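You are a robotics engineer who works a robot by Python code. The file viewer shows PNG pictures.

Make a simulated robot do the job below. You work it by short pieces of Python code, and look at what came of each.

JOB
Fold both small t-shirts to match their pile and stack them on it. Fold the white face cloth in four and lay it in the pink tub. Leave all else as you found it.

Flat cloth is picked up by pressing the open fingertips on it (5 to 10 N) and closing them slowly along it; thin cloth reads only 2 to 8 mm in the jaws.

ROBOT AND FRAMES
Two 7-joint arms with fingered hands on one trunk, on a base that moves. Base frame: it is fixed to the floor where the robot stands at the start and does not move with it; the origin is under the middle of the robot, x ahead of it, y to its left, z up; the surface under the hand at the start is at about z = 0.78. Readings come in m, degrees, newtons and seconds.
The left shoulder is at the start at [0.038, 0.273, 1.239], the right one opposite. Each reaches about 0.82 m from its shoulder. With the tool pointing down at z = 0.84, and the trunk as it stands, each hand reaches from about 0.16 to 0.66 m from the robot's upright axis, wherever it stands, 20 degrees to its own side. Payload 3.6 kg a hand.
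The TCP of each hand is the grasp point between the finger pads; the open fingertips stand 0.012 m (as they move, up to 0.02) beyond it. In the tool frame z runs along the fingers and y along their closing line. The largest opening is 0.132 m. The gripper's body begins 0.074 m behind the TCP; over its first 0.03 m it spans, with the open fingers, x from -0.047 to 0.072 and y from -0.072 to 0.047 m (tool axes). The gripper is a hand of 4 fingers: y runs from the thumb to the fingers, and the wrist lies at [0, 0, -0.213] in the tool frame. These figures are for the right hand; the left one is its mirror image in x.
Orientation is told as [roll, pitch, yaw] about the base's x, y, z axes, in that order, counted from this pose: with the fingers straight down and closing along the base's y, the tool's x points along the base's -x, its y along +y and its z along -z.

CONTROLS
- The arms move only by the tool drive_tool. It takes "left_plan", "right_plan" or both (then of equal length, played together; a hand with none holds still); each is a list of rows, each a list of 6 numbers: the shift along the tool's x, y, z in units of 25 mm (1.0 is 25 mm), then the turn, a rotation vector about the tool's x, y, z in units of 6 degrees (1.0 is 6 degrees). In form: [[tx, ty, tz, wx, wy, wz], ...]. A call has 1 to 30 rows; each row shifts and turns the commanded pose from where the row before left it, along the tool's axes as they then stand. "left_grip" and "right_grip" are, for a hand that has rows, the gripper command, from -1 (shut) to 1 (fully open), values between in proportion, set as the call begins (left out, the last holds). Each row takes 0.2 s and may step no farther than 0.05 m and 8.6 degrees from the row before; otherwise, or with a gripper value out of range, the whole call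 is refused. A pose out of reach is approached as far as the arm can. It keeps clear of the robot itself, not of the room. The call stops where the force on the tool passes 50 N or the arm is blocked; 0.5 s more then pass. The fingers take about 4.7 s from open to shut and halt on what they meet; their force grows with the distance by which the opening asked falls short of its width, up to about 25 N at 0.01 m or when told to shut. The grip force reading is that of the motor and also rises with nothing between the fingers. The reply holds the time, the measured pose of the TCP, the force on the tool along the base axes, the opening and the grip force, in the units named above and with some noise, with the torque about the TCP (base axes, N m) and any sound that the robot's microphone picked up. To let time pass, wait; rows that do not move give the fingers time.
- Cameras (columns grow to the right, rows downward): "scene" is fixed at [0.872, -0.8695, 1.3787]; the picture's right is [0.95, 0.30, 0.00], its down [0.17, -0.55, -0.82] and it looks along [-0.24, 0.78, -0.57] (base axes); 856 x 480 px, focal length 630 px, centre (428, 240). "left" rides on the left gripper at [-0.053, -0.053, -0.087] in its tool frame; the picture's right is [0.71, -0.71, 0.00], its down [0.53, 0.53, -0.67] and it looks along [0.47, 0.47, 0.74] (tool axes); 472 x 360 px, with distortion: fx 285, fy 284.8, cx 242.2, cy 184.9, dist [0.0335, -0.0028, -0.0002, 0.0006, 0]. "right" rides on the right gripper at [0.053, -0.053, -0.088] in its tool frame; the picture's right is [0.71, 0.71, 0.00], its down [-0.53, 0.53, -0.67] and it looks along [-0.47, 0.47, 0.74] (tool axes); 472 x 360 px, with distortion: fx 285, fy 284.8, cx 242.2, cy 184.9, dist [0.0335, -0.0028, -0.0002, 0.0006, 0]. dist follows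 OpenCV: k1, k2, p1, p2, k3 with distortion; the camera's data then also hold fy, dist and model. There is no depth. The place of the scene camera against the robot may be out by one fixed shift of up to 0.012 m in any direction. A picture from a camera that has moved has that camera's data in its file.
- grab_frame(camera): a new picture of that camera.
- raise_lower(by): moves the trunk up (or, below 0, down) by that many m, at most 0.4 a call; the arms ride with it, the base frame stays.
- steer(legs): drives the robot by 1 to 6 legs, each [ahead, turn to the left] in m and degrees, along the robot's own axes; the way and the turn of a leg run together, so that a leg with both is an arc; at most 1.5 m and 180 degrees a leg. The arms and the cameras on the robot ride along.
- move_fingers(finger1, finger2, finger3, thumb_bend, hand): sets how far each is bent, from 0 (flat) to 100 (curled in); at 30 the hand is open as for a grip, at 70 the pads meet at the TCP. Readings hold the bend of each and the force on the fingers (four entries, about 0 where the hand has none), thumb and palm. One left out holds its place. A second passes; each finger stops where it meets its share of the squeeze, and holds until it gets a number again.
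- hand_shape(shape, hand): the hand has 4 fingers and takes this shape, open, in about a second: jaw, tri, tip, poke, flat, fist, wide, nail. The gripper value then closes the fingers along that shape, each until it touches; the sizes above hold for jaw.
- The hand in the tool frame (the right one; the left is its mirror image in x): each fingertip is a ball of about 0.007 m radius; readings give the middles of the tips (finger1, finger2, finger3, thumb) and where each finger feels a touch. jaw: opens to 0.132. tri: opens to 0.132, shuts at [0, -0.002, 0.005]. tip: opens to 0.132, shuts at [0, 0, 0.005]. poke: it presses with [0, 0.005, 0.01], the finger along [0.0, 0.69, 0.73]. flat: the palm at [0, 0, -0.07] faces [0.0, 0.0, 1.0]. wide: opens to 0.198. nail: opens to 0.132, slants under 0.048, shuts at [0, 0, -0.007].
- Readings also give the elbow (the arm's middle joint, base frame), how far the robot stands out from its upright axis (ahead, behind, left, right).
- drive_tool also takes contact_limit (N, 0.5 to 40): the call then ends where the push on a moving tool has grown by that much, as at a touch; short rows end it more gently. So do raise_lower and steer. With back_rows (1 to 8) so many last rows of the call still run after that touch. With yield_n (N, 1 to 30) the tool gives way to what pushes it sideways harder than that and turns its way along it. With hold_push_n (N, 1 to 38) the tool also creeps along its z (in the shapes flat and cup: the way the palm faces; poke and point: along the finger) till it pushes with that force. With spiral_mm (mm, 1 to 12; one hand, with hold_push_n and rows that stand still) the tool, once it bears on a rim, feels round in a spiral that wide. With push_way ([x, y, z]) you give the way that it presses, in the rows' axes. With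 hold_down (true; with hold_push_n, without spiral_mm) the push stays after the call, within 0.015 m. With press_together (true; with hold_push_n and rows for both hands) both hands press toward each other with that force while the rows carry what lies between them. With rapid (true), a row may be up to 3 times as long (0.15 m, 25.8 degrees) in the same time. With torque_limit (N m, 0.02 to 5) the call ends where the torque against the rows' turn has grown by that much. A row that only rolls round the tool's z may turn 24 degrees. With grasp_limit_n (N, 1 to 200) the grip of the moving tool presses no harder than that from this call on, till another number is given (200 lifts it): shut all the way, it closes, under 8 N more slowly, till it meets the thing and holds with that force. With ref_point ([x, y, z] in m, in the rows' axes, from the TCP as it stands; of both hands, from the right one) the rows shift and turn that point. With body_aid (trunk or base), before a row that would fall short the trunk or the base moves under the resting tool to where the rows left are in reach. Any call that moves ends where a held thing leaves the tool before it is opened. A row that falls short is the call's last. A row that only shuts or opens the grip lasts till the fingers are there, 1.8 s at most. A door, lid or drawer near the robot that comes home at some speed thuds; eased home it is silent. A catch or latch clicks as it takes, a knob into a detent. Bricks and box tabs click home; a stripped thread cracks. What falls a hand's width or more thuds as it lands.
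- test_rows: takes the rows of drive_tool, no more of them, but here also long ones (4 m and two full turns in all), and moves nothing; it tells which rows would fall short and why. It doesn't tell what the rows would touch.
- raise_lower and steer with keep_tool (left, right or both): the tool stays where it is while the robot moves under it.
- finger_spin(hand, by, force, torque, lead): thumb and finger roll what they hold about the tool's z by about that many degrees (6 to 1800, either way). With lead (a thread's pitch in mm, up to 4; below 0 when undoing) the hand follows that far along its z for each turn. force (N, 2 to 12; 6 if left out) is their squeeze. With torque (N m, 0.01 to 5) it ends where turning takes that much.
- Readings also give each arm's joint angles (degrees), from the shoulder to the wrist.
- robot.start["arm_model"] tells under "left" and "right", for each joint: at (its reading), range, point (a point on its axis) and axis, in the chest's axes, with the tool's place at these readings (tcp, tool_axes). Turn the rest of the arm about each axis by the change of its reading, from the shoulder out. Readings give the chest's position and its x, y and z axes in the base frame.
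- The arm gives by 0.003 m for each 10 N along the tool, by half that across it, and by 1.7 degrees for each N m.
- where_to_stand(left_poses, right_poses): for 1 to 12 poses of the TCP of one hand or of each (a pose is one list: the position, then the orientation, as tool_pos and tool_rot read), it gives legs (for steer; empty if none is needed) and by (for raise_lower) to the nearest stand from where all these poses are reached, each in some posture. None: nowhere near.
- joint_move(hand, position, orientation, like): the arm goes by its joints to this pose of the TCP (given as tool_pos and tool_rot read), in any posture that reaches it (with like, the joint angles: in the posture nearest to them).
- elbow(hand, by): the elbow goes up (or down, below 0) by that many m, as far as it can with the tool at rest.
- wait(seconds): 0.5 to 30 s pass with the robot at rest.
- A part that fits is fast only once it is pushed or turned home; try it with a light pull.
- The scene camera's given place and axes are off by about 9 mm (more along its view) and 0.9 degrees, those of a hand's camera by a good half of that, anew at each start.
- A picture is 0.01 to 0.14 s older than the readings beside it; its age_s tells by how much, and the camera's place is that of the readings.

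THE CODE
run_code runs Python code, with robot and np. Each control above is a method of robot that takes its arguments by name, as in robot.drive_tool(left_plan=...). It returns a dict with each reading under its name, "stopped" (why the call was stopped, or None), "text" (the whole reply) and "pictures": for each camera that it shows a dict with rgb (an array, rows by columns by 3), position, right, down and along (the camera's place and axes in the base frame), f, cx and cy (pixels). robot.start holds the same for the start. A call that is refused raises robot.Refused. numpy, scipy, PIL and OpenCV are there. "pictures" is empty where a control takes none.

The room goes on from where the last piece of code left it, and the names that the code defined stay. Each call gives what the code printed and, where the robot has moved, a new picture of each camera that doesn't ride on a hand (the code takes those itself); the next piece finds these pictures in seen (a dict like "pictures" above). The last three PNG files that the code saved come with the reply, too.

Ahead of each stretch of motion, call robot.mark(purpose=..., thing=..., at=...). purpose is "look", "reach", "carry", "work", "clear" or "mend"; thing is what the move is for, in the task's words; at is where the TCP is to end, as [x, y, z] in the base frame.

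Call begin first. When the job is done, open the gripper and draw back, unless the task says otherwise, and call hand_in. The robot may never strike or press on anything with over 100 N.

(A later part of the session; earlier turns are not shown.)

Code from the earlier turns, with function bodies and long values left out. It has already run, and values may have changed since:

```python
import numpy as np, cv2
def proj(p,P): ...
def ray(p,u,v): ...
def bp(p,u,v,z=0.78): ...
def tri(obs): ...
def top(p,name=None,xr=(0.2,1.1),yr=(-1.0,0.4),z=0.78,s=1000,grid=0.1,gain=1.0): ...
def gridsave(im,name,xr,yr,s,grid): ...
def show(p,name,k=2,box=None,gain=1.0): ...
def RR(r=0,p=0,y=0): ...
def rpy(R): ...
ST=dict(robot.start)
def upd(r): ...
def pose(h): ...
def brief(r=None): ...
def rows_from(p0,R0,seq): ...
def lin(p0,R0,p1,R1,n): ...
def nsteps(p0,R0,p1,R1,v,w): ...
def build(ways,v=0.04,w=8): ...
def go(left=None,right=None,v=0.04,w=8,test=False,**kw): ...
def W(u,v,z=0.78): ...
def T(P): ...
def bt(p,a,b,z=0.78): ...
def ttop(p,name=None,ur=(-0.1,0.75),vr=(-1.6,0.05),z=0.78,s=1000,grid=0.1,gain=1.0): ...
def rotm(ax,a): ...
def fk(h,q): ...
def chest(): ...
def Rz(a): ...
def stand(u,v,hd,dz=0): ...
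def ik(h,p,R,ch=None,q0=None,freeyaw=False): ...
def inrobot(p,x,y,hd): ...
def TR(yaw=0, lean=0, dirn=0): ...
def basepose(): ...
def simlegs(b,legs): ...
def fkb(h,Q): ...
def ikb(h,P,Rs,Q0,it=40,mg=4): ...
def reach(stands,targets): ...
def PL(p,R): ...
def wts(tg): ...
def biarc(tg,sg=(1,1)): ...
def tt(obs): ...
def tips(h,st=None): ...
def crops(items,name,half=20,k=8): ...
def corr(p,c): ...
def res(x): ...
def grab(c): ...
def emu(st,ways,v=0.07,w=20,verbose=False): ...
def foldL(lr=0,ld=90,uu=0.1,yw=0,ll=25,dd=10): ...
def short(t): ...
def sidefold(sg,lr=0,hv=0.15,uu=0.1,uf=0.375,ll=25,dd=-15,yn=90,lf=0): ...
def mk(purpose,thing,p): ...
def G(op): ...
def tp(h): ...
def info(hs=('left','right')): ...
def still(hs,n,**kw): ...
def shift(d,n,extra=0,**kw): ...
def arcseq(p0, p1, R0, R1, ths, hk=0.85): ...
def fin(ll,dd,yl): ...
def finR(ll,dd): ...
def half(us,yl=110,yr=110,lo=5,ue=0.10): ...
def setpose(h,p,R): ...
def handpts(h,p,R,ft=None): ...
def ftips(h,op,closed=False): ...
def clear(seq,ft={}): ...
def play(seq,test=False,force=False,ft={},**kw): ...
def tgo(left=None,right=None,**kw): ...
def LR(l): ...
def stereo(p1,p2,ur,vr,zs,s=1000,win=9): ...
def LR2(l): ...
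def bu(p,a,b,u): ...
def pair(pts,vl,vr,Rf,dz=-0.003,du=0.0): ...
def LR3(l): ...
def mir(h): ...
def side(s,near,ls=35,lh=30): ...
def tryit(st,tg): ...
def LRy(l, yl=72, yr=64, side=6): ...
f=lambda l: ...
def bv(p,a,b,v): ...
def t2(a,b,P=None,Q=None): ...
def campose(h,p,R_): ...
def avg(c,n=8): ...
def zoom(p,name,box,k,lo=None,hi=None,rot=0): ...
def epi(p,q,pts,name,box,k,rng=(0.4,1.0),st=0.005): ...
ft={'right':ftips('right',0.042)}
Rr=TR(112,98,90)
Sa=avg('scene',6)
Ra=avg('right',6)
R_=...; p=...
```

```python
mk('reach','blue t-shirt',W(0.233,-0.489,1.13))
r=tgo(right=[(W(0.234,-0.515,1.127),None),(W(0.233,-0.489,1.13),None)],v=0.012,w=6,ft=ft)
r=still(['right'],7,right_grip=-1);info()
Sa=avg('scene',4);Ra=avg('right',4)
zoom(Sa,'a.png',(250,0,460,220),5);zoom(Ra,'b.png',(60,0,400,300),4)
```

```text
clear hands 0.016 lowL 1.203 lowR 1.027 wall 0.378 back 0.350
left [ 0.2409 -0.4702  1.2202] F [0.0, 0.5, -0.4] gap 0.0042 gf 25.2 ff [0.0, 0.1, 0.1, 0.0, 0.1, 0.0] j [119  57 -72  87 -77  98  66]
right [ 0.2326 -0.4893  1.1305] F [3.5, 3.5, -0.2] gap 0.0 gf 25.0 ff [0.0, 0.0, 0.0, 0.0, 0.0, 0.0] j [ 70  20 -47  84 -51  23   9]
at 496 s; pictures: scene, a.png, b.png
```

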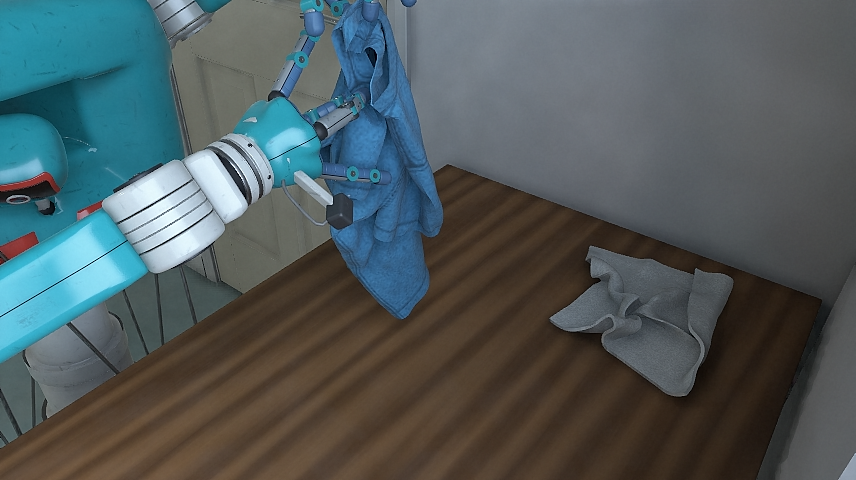

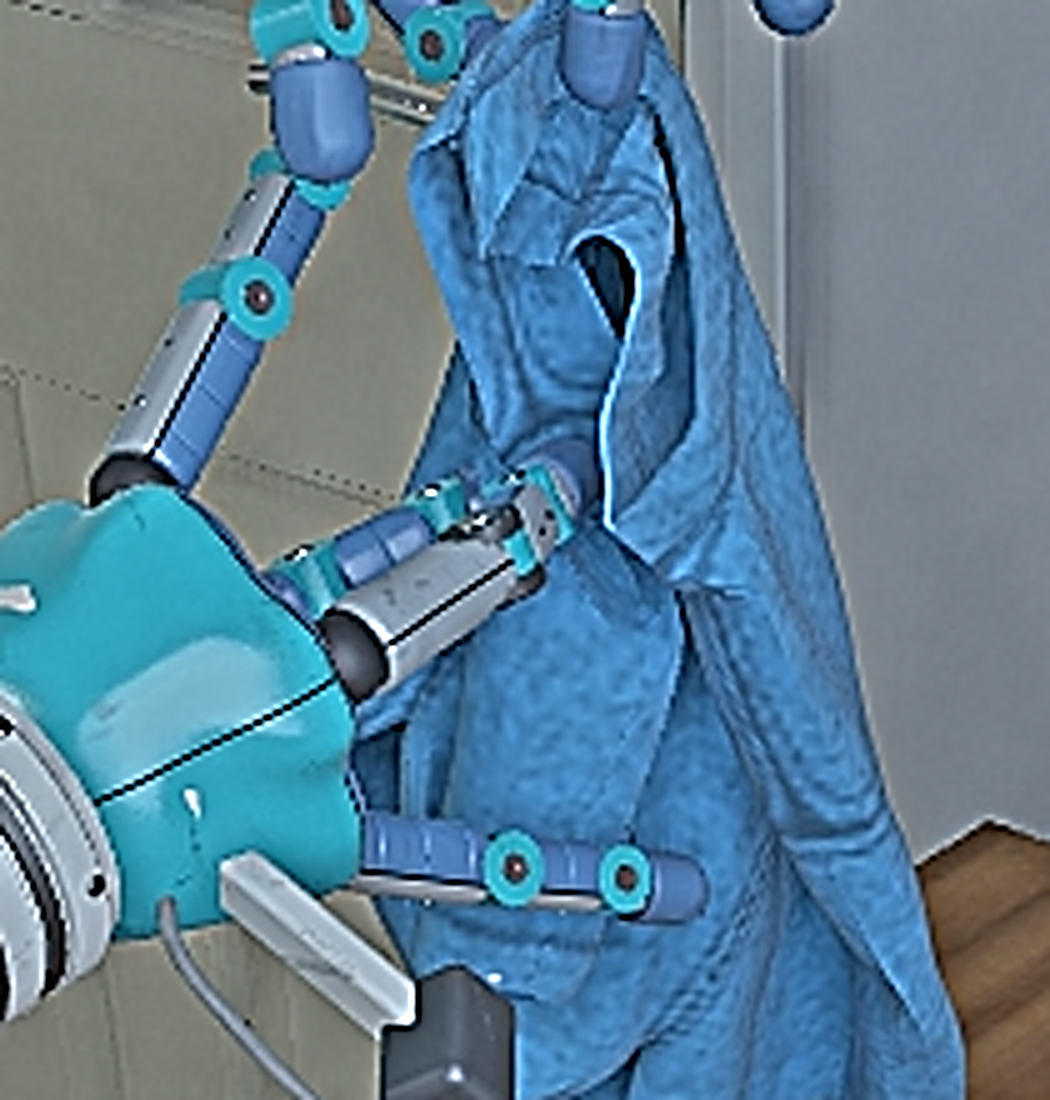

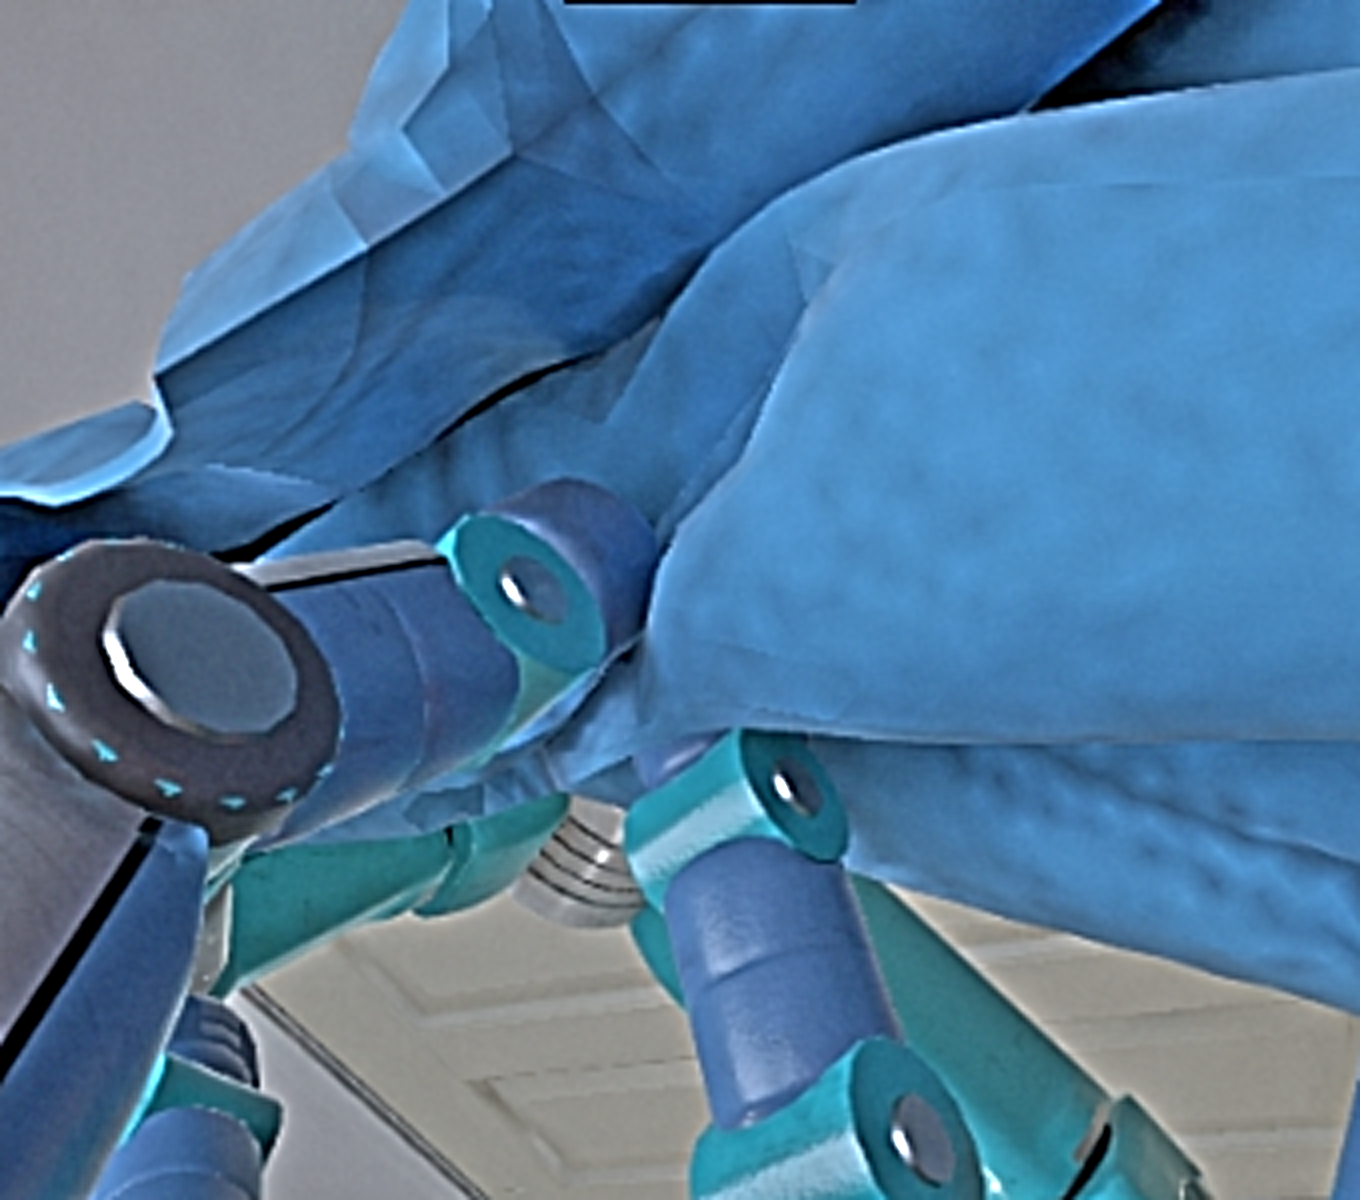

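```python
mk('carry','blue t-shirt',W(0.23,-0.56,1.17))
r=tgo(right=[(W(0.228,-0.545,1.14),TR(112,92,90))],v=0.015,w=6);info()
Sa=avg('scene',4);Ra=avg('right',4)
zoom(Sa,'a.png',(250,0,460,220),5);zoom(Ra,'b.png',(60,0,400,300),4)
```

```text
clear hands 0.015 lowL 1.203 lowR 1.036 wall 0.378 back 0.358
left [ 0.2408 -0.471   1.2195] F [-1.1, -2.0, -2.6] gap 0.0042 gf 24.5 ff [0.0, 0.0, 0.0, 0.0, 0.0, 0.1] j [119  57 -72  88 -77  98  66]
right [ 0.2276 -0.5442  1.1394] F [4.8, 6.0, 2.0] gap 0.0 gf 25.1 ff [0.0, 0.1, 0.0, 0.0, 0.0, 0.0] j [ 72  33 -50  93 -50  24  18]
at 500 s; pictures: scene, a.png, b.png
```

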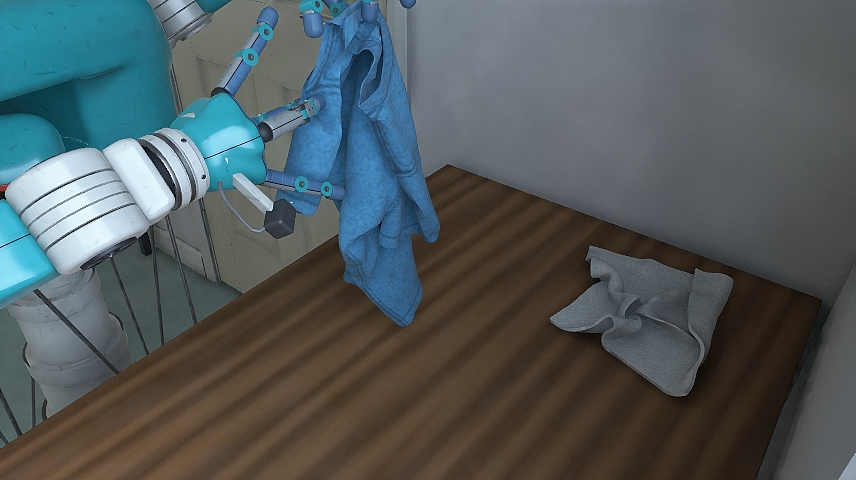

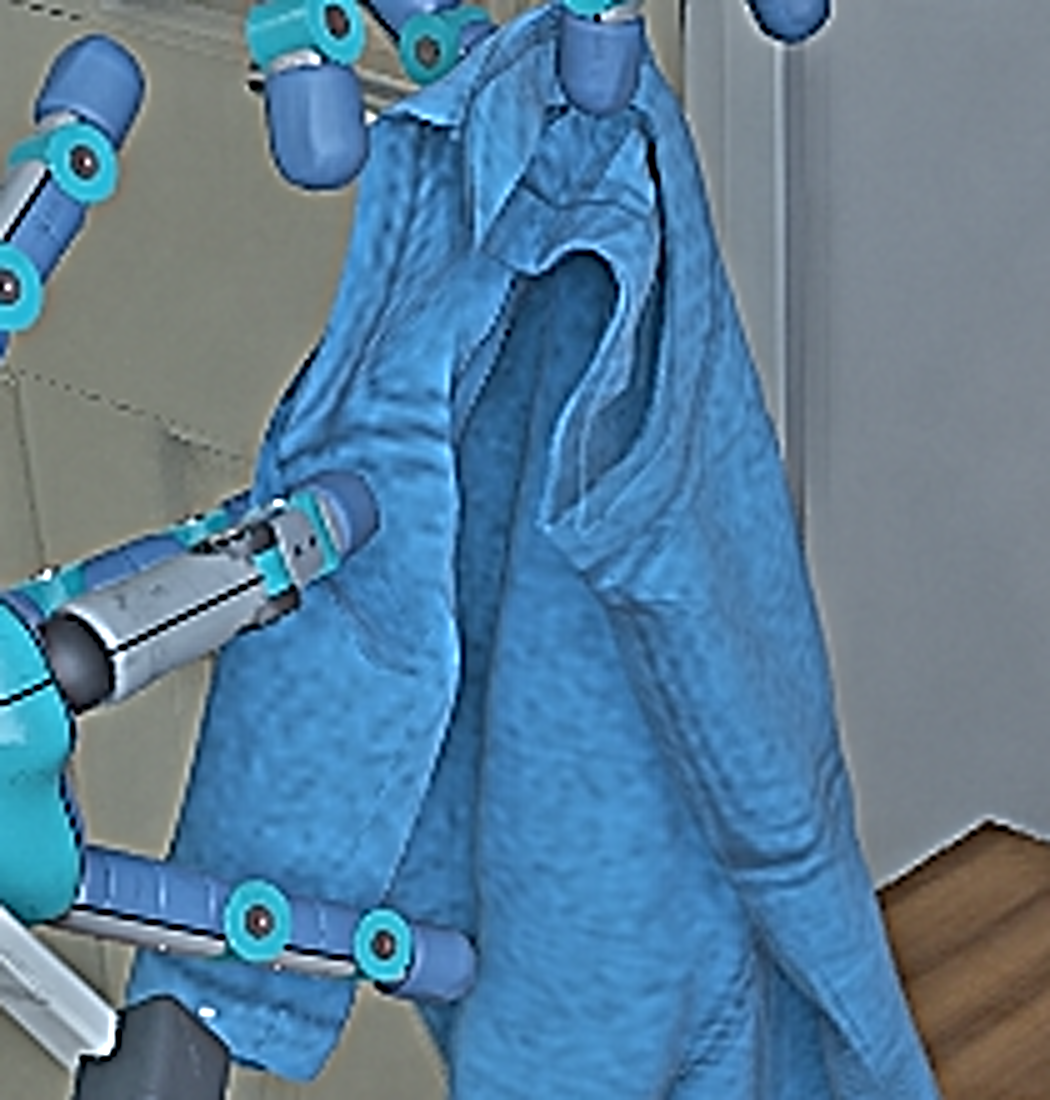

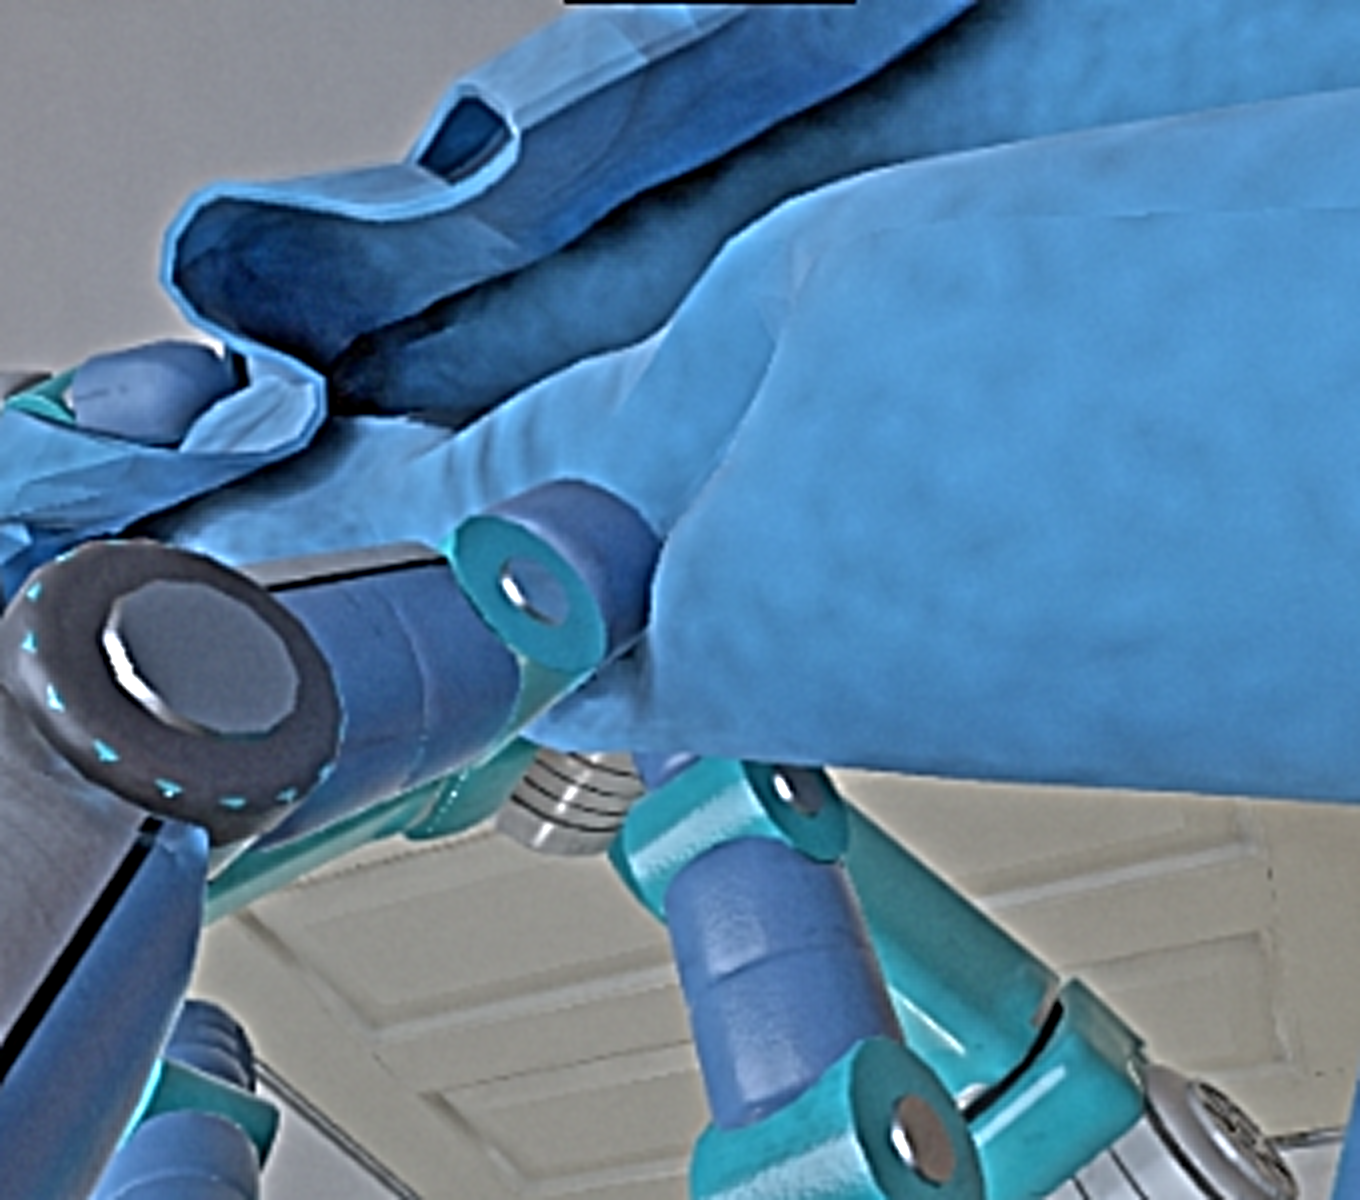

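```python
wl=[(W(0.24,-0.42,1.24),TR(100,25,-20)),(W(0.24,-0.33,1.12),TR(95,65,-85))]
wr=[(W(0.23,-0.57,1.16),TR(105,75,88)),(W(0.24,-0.62,1.25),TR(92,28,30))]
ftl={'left':ftips('left',0.045)}
go(left=wl,right=wr,v=0.03,test=True,ft=ftl)
```

```text
clear hands 0.038 lowL 1.030 lowR 1.055 wall 0.070 back 0.362
every row is in reach
left fingertips at the last pose, as now bent (base frame): [[0.696, -0.157, 1.051], [0.676, -0.185, 1.12], [0.678, -0.22, 1.188], [0.689, -0.19, 1.119]]
right fingertips at the last pose, as now bent (base frame): [[0.564, -0.539, 1.231], [0.587, -0.457, 1.24], [0.609, -0.383, 1.266], [0.597, -0.461, 1.246]]
at 500 s; pictures: scene
```

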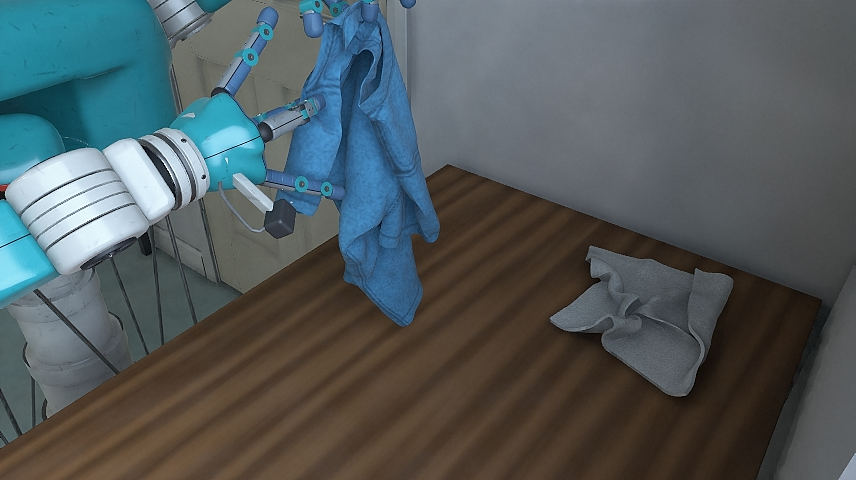

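```python
wl=[(W(0.24,-0.44,1.225),TR(98,28,-30)),(W(0.24,-0.46,1.08),TR(92,70,-88))]
wr=[(W(0.23,-0.60,1.17),TR(105,70,85)),(W(0.24,-0.70,1.25),TR(92,28,30))]
go(left=wl,right=wr,v=0.03,test=True,ft=ftl)
mk('clear','blue t-shirt',W(0.24,-0.46,1.08))
r=still(['left'],4,left_grip=G(0.045));info()
mk('carry','blue t-shirt',W(0.24,-0.70,1.25))
r=tgo(left=wl,right=wr,v=0.03,ft=ftl);info();print(T(ST['left_elbow']))
Sa=avg('scene',6);La=avg('left',6)
zoom(Sa,'a.png',(100,0,400,400),3);show(La,'b.png',2.5,gain=1.3)
```

```text
clear hands 0.036 lowL 0.987 lowR 1.056 wall 0.192 back 0.363
every row is in reach
left fingertips at the last pose, as now bent (base frame): [[0.65, -0.285, 1.008], [0.63, -0.305, 1.079], [0.633, -0.335, 1.15], [0.643, -0.312, 1.079]]
right fingertips at the last pose, as now bent (base frame): [[0.537, -0.614, 1.231], [0.559, -0.532, 1.24], [0.581, -0.458, 1.266], [0.569, -0.536, 1.246]]
left [ 0.2409 -0.4702  1.2206] F [-0.3, 0.6, 0.1] gap 0.0454 gf 0.0 ff [0.0, 0.1, 0.0, 0.0, 0.1, 0.0] j [119  57 -72  87 -77  98  66]
right [ 0.2284 -0.5451  1.139 ] F [3.2, 3.5, -0.7] gap 0.0 gf 25.3 ff [0.1, 0.0, 0.1, 0.1, 0.1, 0.1] j [ 72  33 -50  93 -50  24  18]
clear hands 0.037 lowL 0.987 lowR 1.056 wall 0.192 back 0.362
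left [ 0.2396 -0.4607  1.0783] F [-0.1, 0.9, -0.1] gap 0.0454 gf 0.1 ff [0.1, 0.0, 0.1, 0.1, 0.0, 0.1] j [ 65  69 -50  91 -30  62  22]
right [ 0.2396 -0.7004  1.2501] F [-1.2, 1.3, -2.0] gap 0.0 gf 25.0 ff [0.0, 0.0, 0.1, 0.1, 0.1, 0.1] j [135  48 -89  82 -62  78  64]
[-0.02526911 -0.13315961  1.112     ]
at 508 s; pictures: scene, a.png, b.png
```

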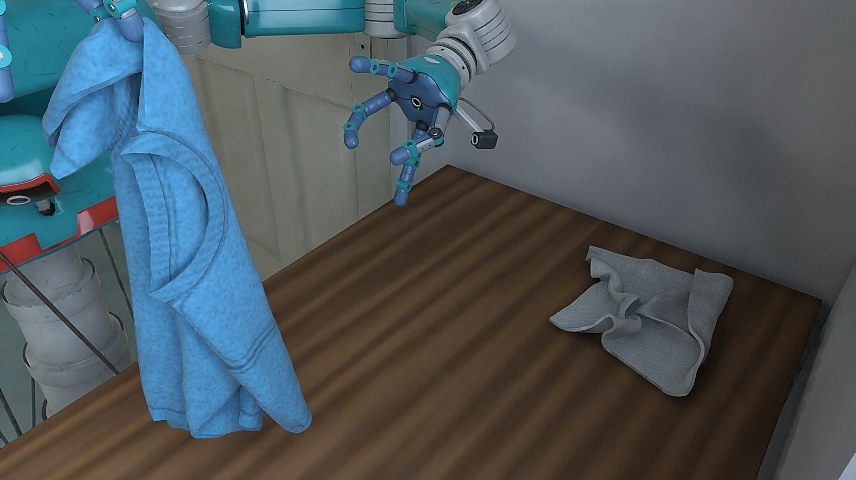

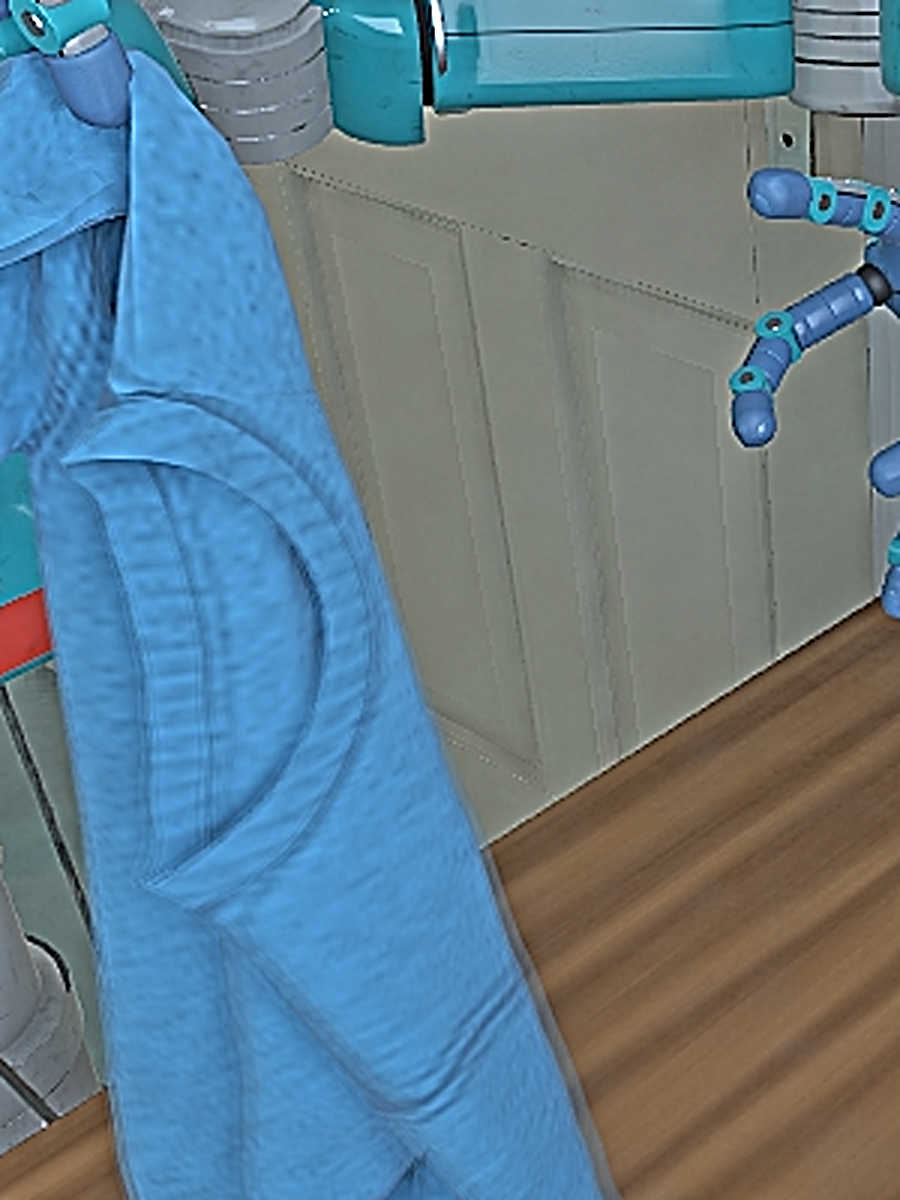

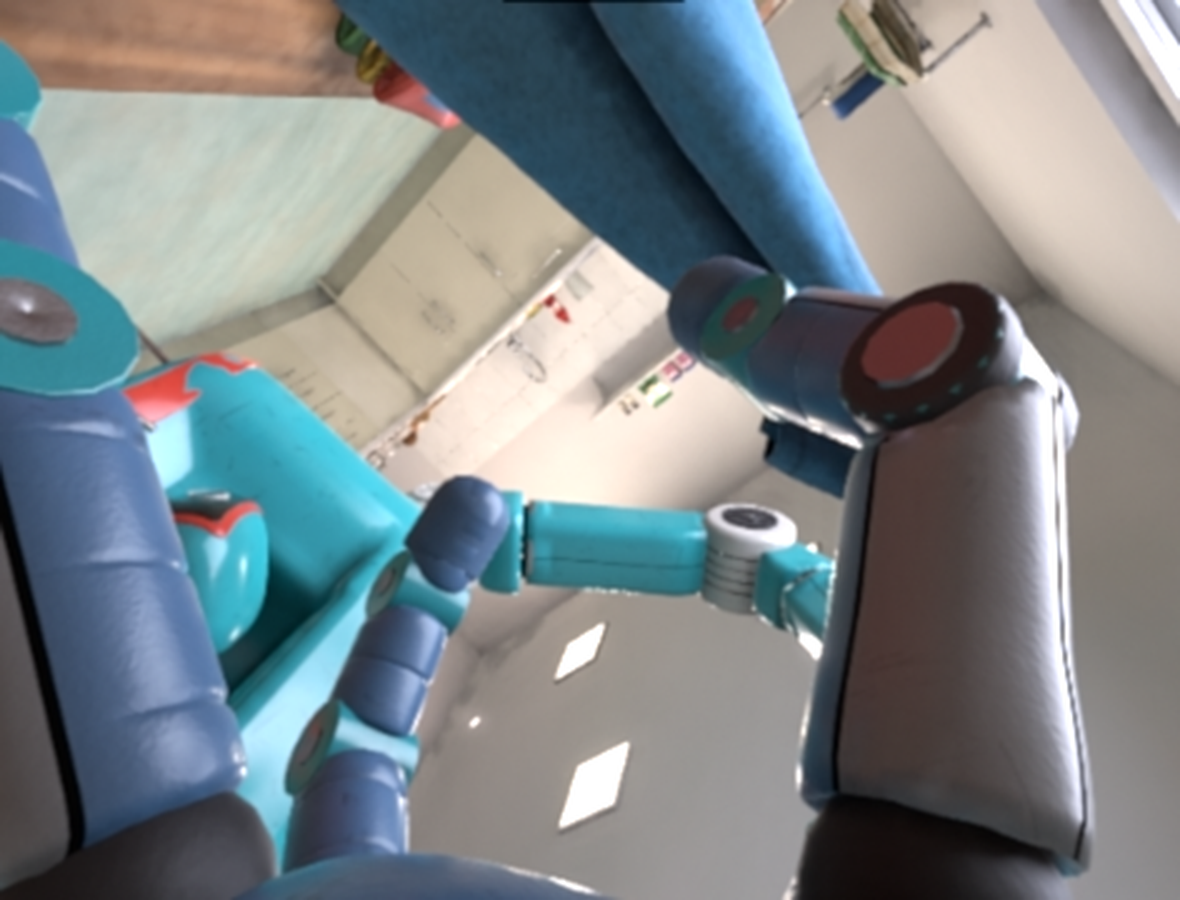

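```python
Sa=avg('scene',8);La=avg('left',6);Ra=avg('right',6)
zoom(Sa,'a.png',(100,200,350,460),4);show(Ra,'b.png',2.5,gain=1.2)
epi(Sa,La,[(238,370),(275,325),(150,294),(300,432),(170,305)],'c.png',(100,0,400,200),4,rng=(0.4,0.8))
```

```text
at 508 s; pictures: a.png, b.png, c.png
```

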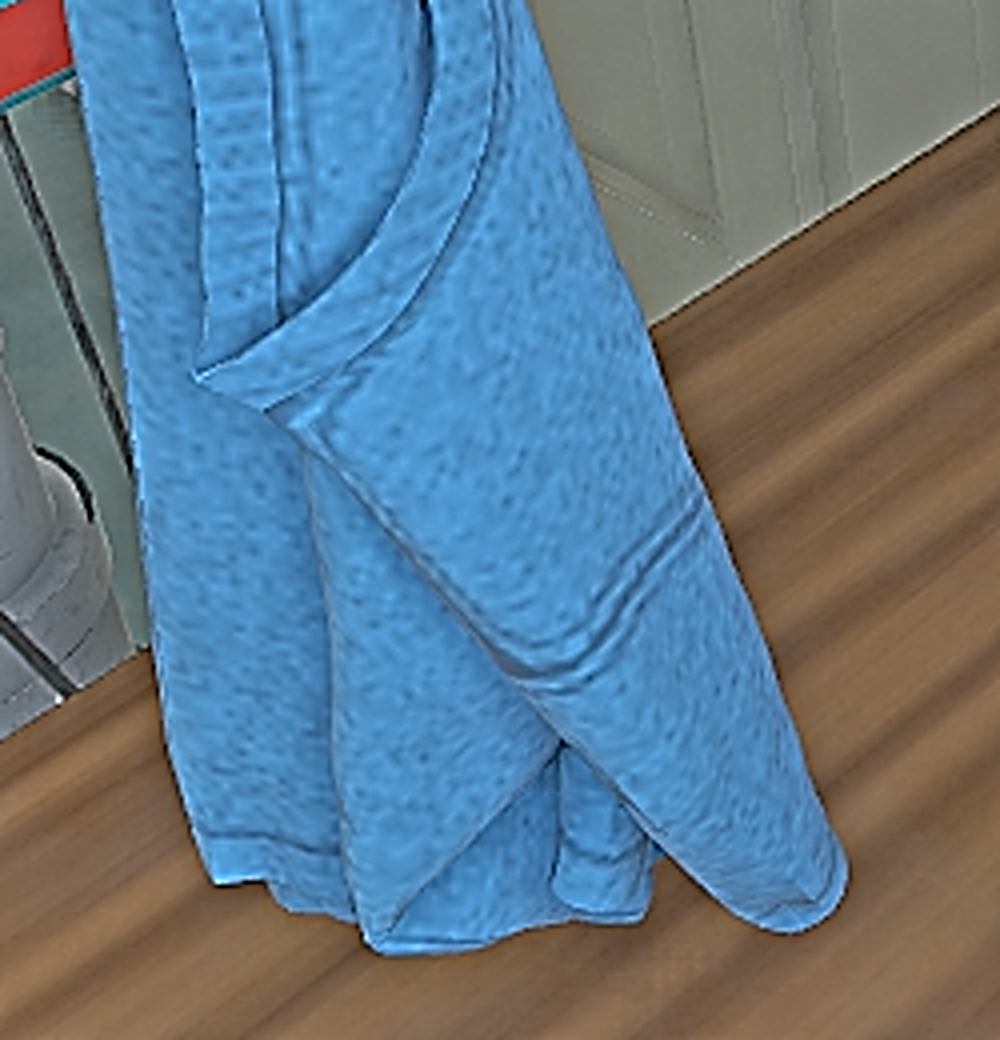

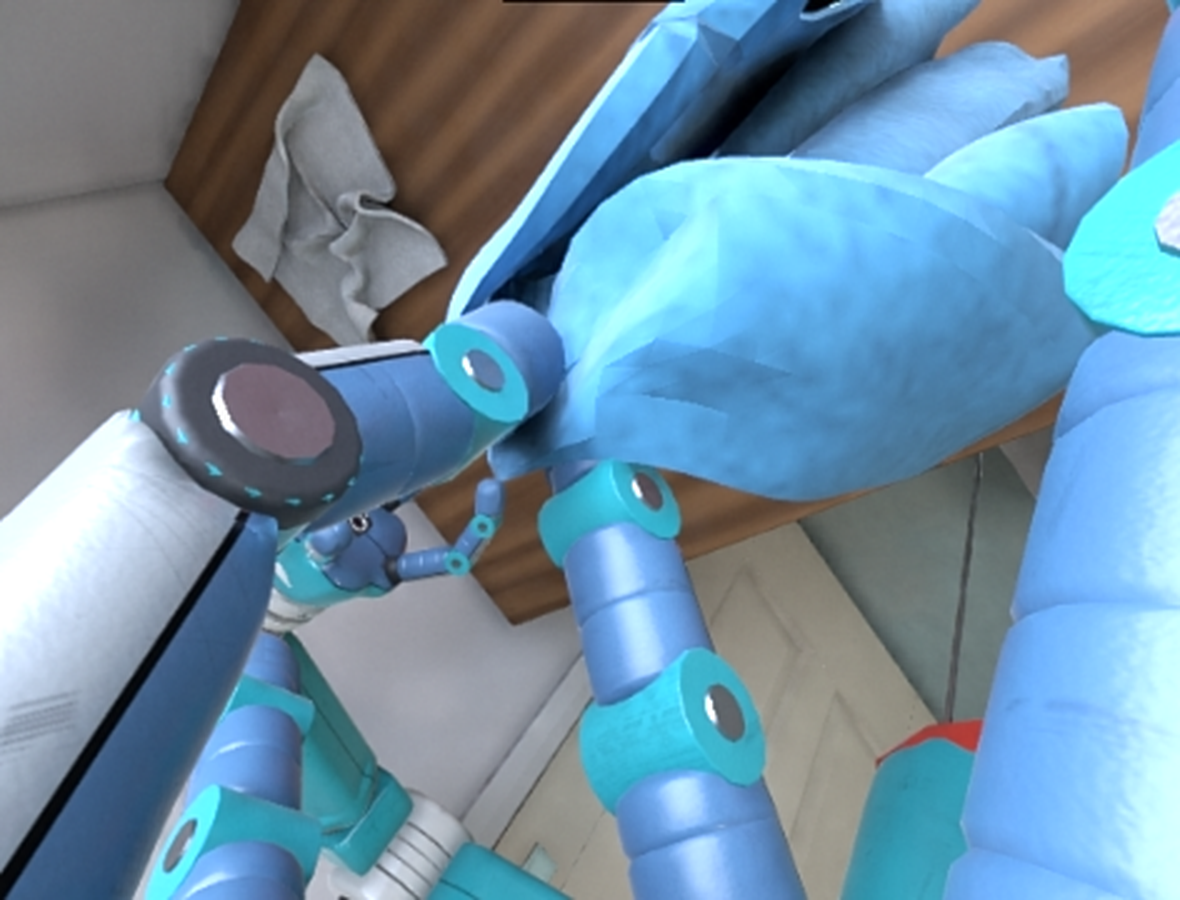

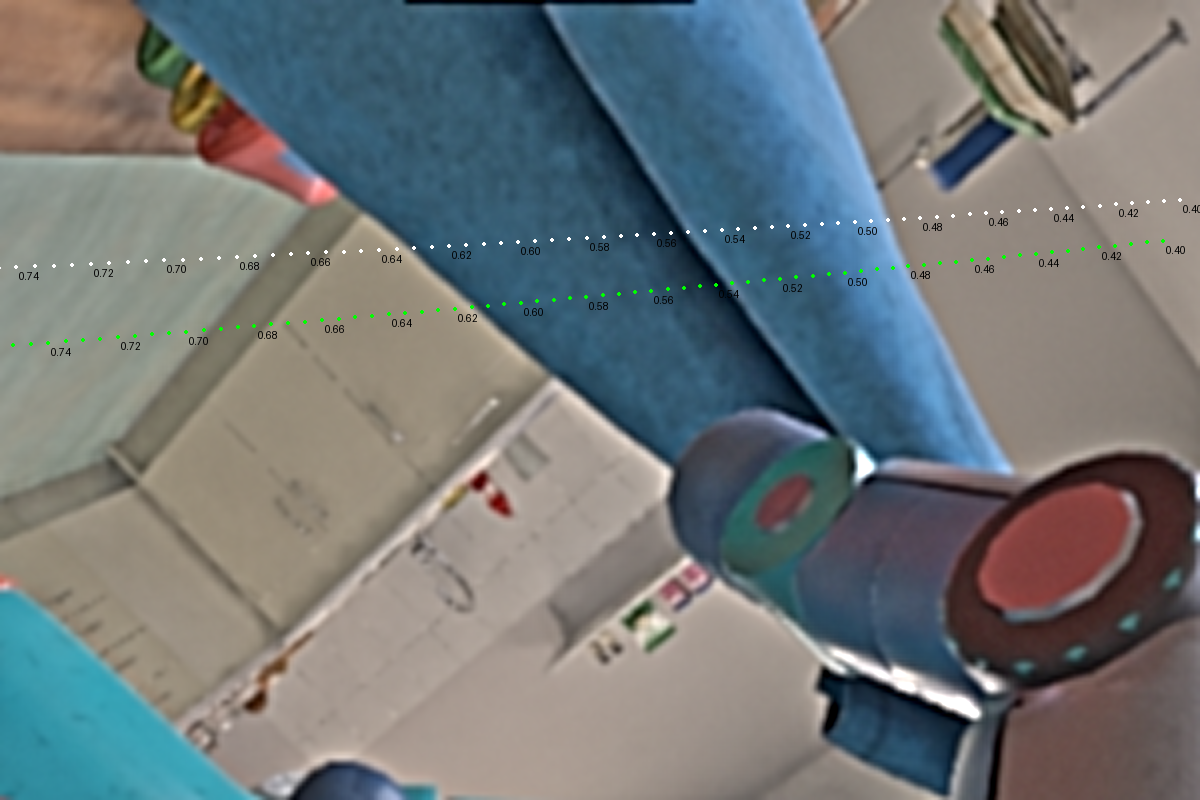

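```python
print([ (j['range']) for j in robot.start['arm_model']['right']['joints']] if 'joints' in robot.start['arm_model']['right'] else robot.start['arm_model']['right'])
for u in (0.26,0.275,0.29):
    print(u,[ (bu(Sa,*px,u), round(float(np.linalg.norm(bu(Sa,*px,u)-tp('right'))),3)) for px in [(238,370),(275,325),(150,294),(170,305)]])
for lean in (28,15,5):
  for y in (210,230,260):
    wr=[(W(0.24,-0.70,1.25),TR(150,(28+lean)/2,30)),(W(0.24,-0.68,1.26),TR(y,lean,30))]
    seq=build({'right':wr},0.04,8);t=robot.test_rows(right_plan=rows_from(*pose('right'),seq['right']))['text'];print(lean,y,t.split('\n')[0][:150])
```

```text
{'at': [53.85, 60.03, -48.63, 94.42, -102.12, 94.11, 130.57], 'range': [[-66.0, 170.0], [-23.0, 147.0], [-147.0, 147.0], [2.0, 144.0], [-164.0, 164.0], [-115.0, 115.0], [-172.0, 172.0]], 'point': [[0.019, -0.2145, 0.0015], [0.0352, -0.2801, 0.0094], [0.0906, -0.3529, -0.0104], [0.2434, -0.5053, -0.0549], [0.3318, -0.4665, -0.0539], [0.4795, -0.3387, -0.0389], [0.4798, -0.3386, -0.0939]], 'axis': [[-0.0003, -0.9553, 0.2956], [-0.5893, -0.2387, -0.7719], [0.5923, -0.7774, -0.2118], [0.079, -0.2055, 0.9755], [0.7538, 0.6526, 0.0764], [-0.6544, 0.7562, -0.0029], [0.0054, 0.0009, -1.0]], 'slides': [False, False, False, False, False, False, False], 'tcp': [0.4806, -0.3385, -0.2518], 'tool_axes': [[-1.0, -0.0052, -0.0055], [-0.0052, 1.0, 0.0009], [0.0054, 0.0009, -1.0]]}
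0.26 [(array([ 0.26 , -0.688,  0.94 ]), 0.311), (array([ 0.26 , -0.639,  0.961]), 0.296), (array([ 0.26 , -0.743,  1.068]), 0.188), (array([ 0.26 , -0.731,  1.049]), 0.204)]
0.275 [(array([ 0.275, -0.696,  0.957]), 0.295), (array([ 0.275, -0.65 ,  0.977]), 0.28), (array([ 0.275, -0.749,  1.08 ]), 0.18), (array([ 0.275, -0.738,  1.061]), 0.196)]
0.29 [(array([ 0.29 , -0.704,  0.974]), 0.281), (array([ 0.29 , -0.66 ,  0.993]), 0.265), (array([ 0.29 , -0.756,  1.092]), 0.175), (array([ 0.29 , -0.744,  1.074]), 0.188)]
28 210 every row is in reach
28 230 every row is in reach
28 260 every row is in reach
15 210 every row is in reach
15 230 every row is in reach
15 260 every row is in reach
5 210 every row is in reach
5 230 every row is in reach
5 260 every row is in reach
at 508 s; pictures: scene
```

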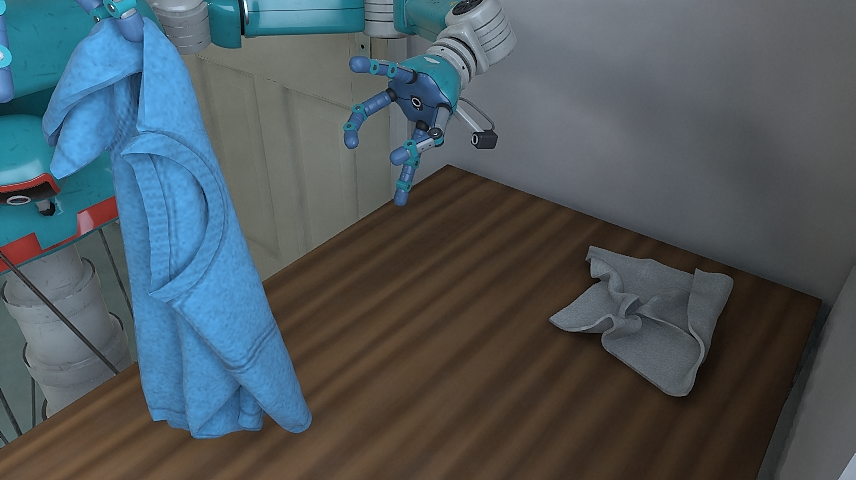

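```python
mk('reach','blue t-shirt',W(0.22,-0.63,1.0))
wr=[(W(0.245,-0.70,1.27),TR(162,22,30)),(W(0.25,-0.70,1.275),TR(232,14,30))]
wl=[(W(0.23,-0.48,1.04),TR(92,70,-92)),(W(0.225,-0.53,1.0),TR(92,72,-97))]
r=tgo(left=wl,right=wr,v=0.03,w=6.5,ft=ftl,left_grip=G(0.04));info()
r=upd(robot.wait(seconds=0.8))
Sa=avg('scene',6);La=avg('left',6)
zoom(Sa,'a.png',(100,100,400,480),3);show(La,'b.png',2.5,gain=1.5)
```

```text
clear hands 0.151 lowL 0.906 lowR 1.225 wall 0.193 back 0.355
left [ 0.2256 -0.5291  1.0009] F [-0.3, 0.8, 0.1] gap 0.04 gf 0.1 ff [0.0, 0.1, 0.0, 0.0, 0.1, 0.0] j [ 62  57 -55  89 -32  60  22]
right [ 0.2498 -0.6994  1.2747] F [-0.8, 0.5, -1.5] gap 0.0 gf 25.0 ff [0.0, 0.1, 0.0, 0.0, 0.1, 0.0] j [128  33 -72  52 -69 106 -86]
at 515 s; pictures: scene, a.png, b.png
```

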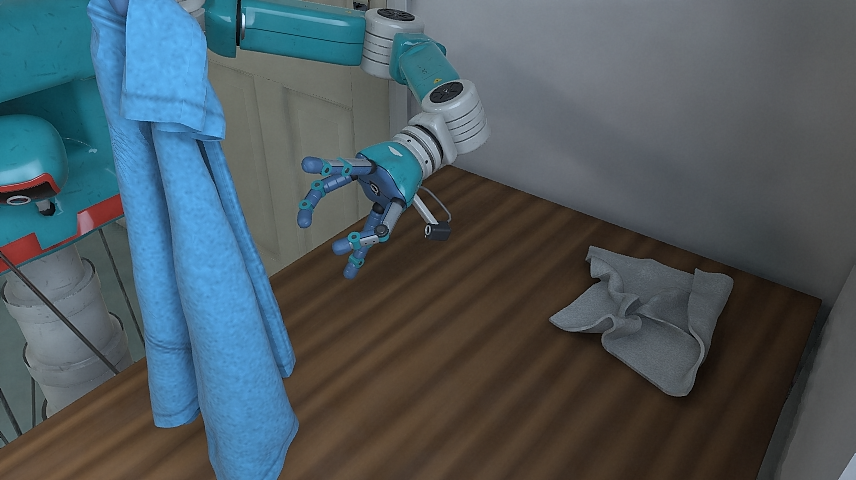

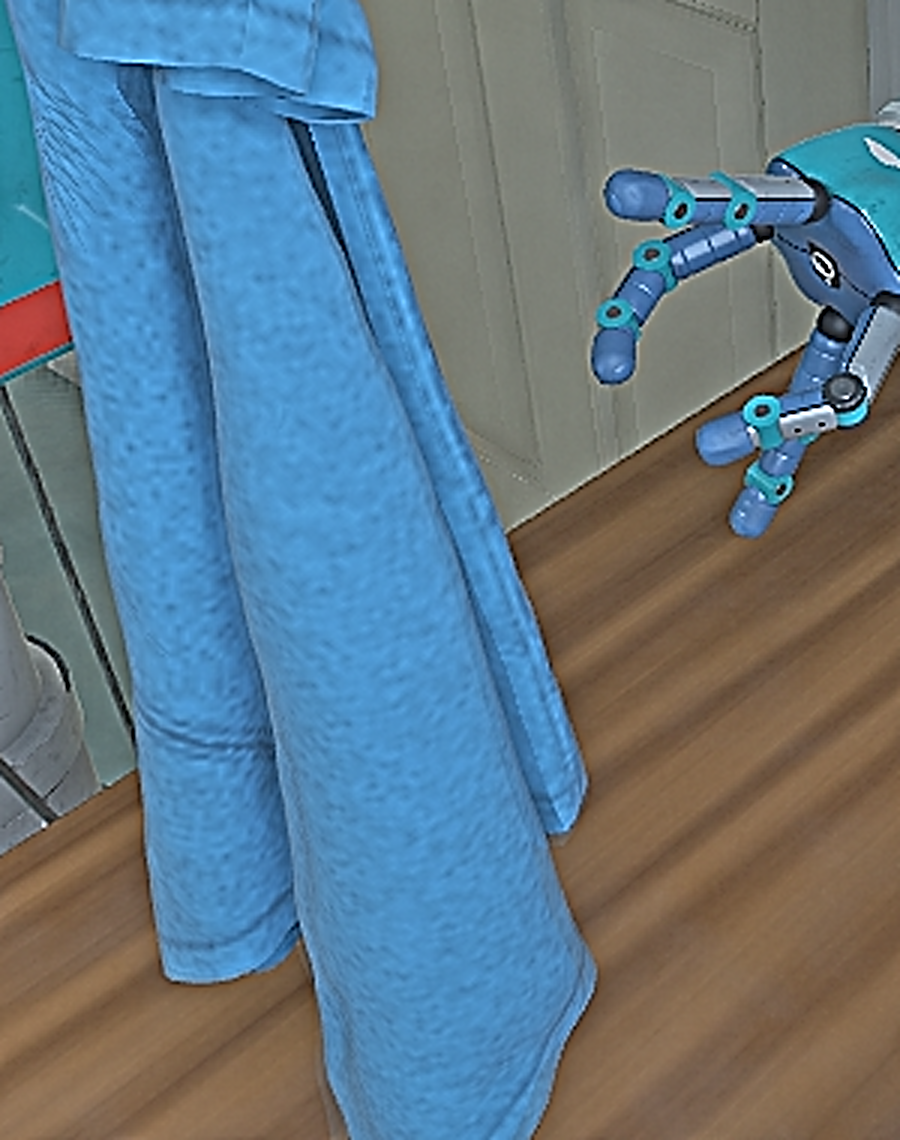

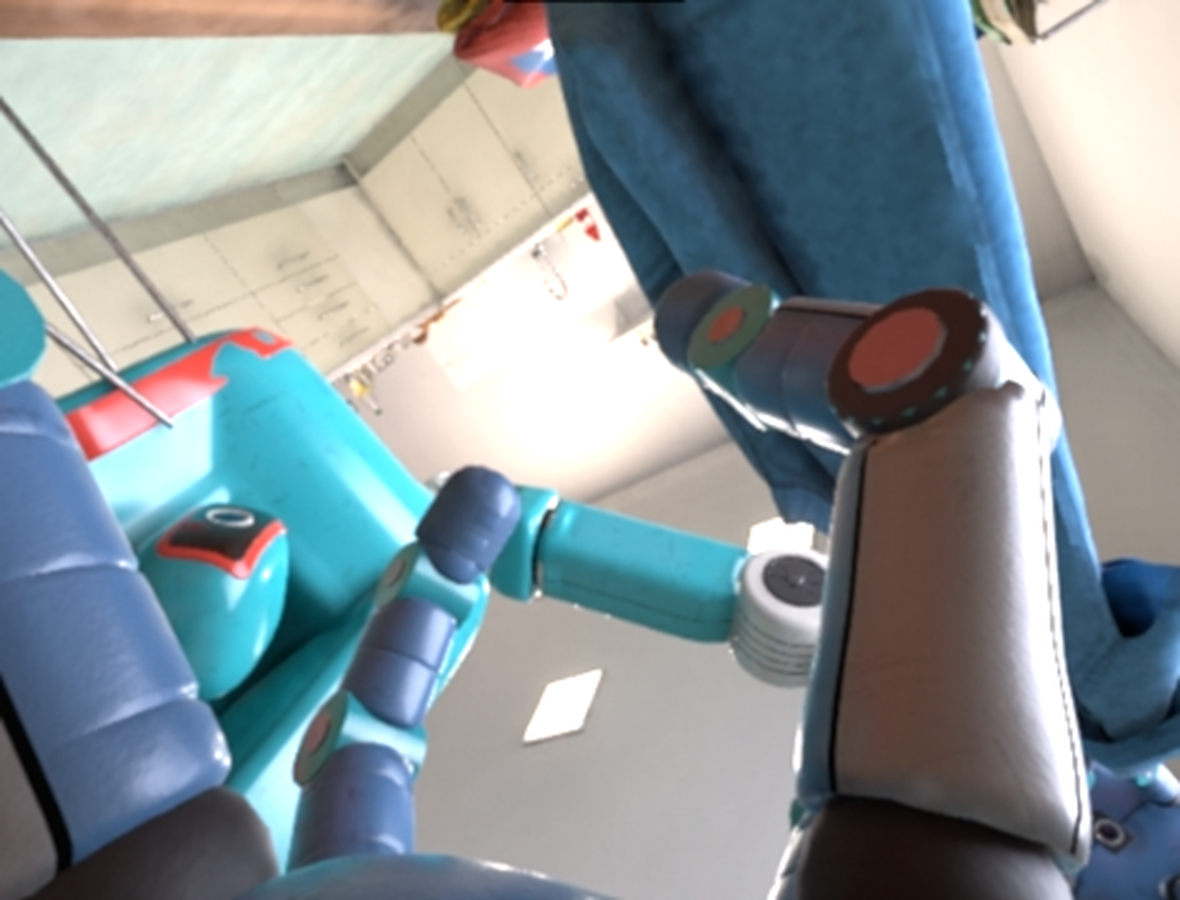

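```python
La=avg('left',16);Ra=avg('right',6)
p=dict(La);p['rgb']=np.clip(La['rgb'],0,140)*1.8
zoom(p,'a.png',(200,0,400,230),5);show(Ra,'b.png',2.5,gain=1.3)
for P in [(0.20,-0.655,1.01),(0.22,-0.655,1.01),(0.18,-0.69,1.01),(0.24,-0.63,1.11)]: print(P,proj(La,W(*P)).round(),proj(Ra,W(*P)).round(),proj(Sa,W(*P)).round())
print(T(La['position']),T(Ra['position']))
```

```text
(0.2, -0.655, 1.01) [261. 126.] [127. -23.] [213. 269.]
(0.22, -0.655, 1.01) [282. 113.] [150. -20.] [226. 277.]
(0.18, -0.69, 1.01) [252. 124.] [110.  19.] [168. 279.]
(0.24, -0.63, 1.11) [366. 220.] [174. -60.] [244. 179.]
[ 0.28475624 -0.43467224  0.97305692] [ 0.23263958 -0.64456087  1.35303764]
at 515 s; pictures: a.png, b.png
```

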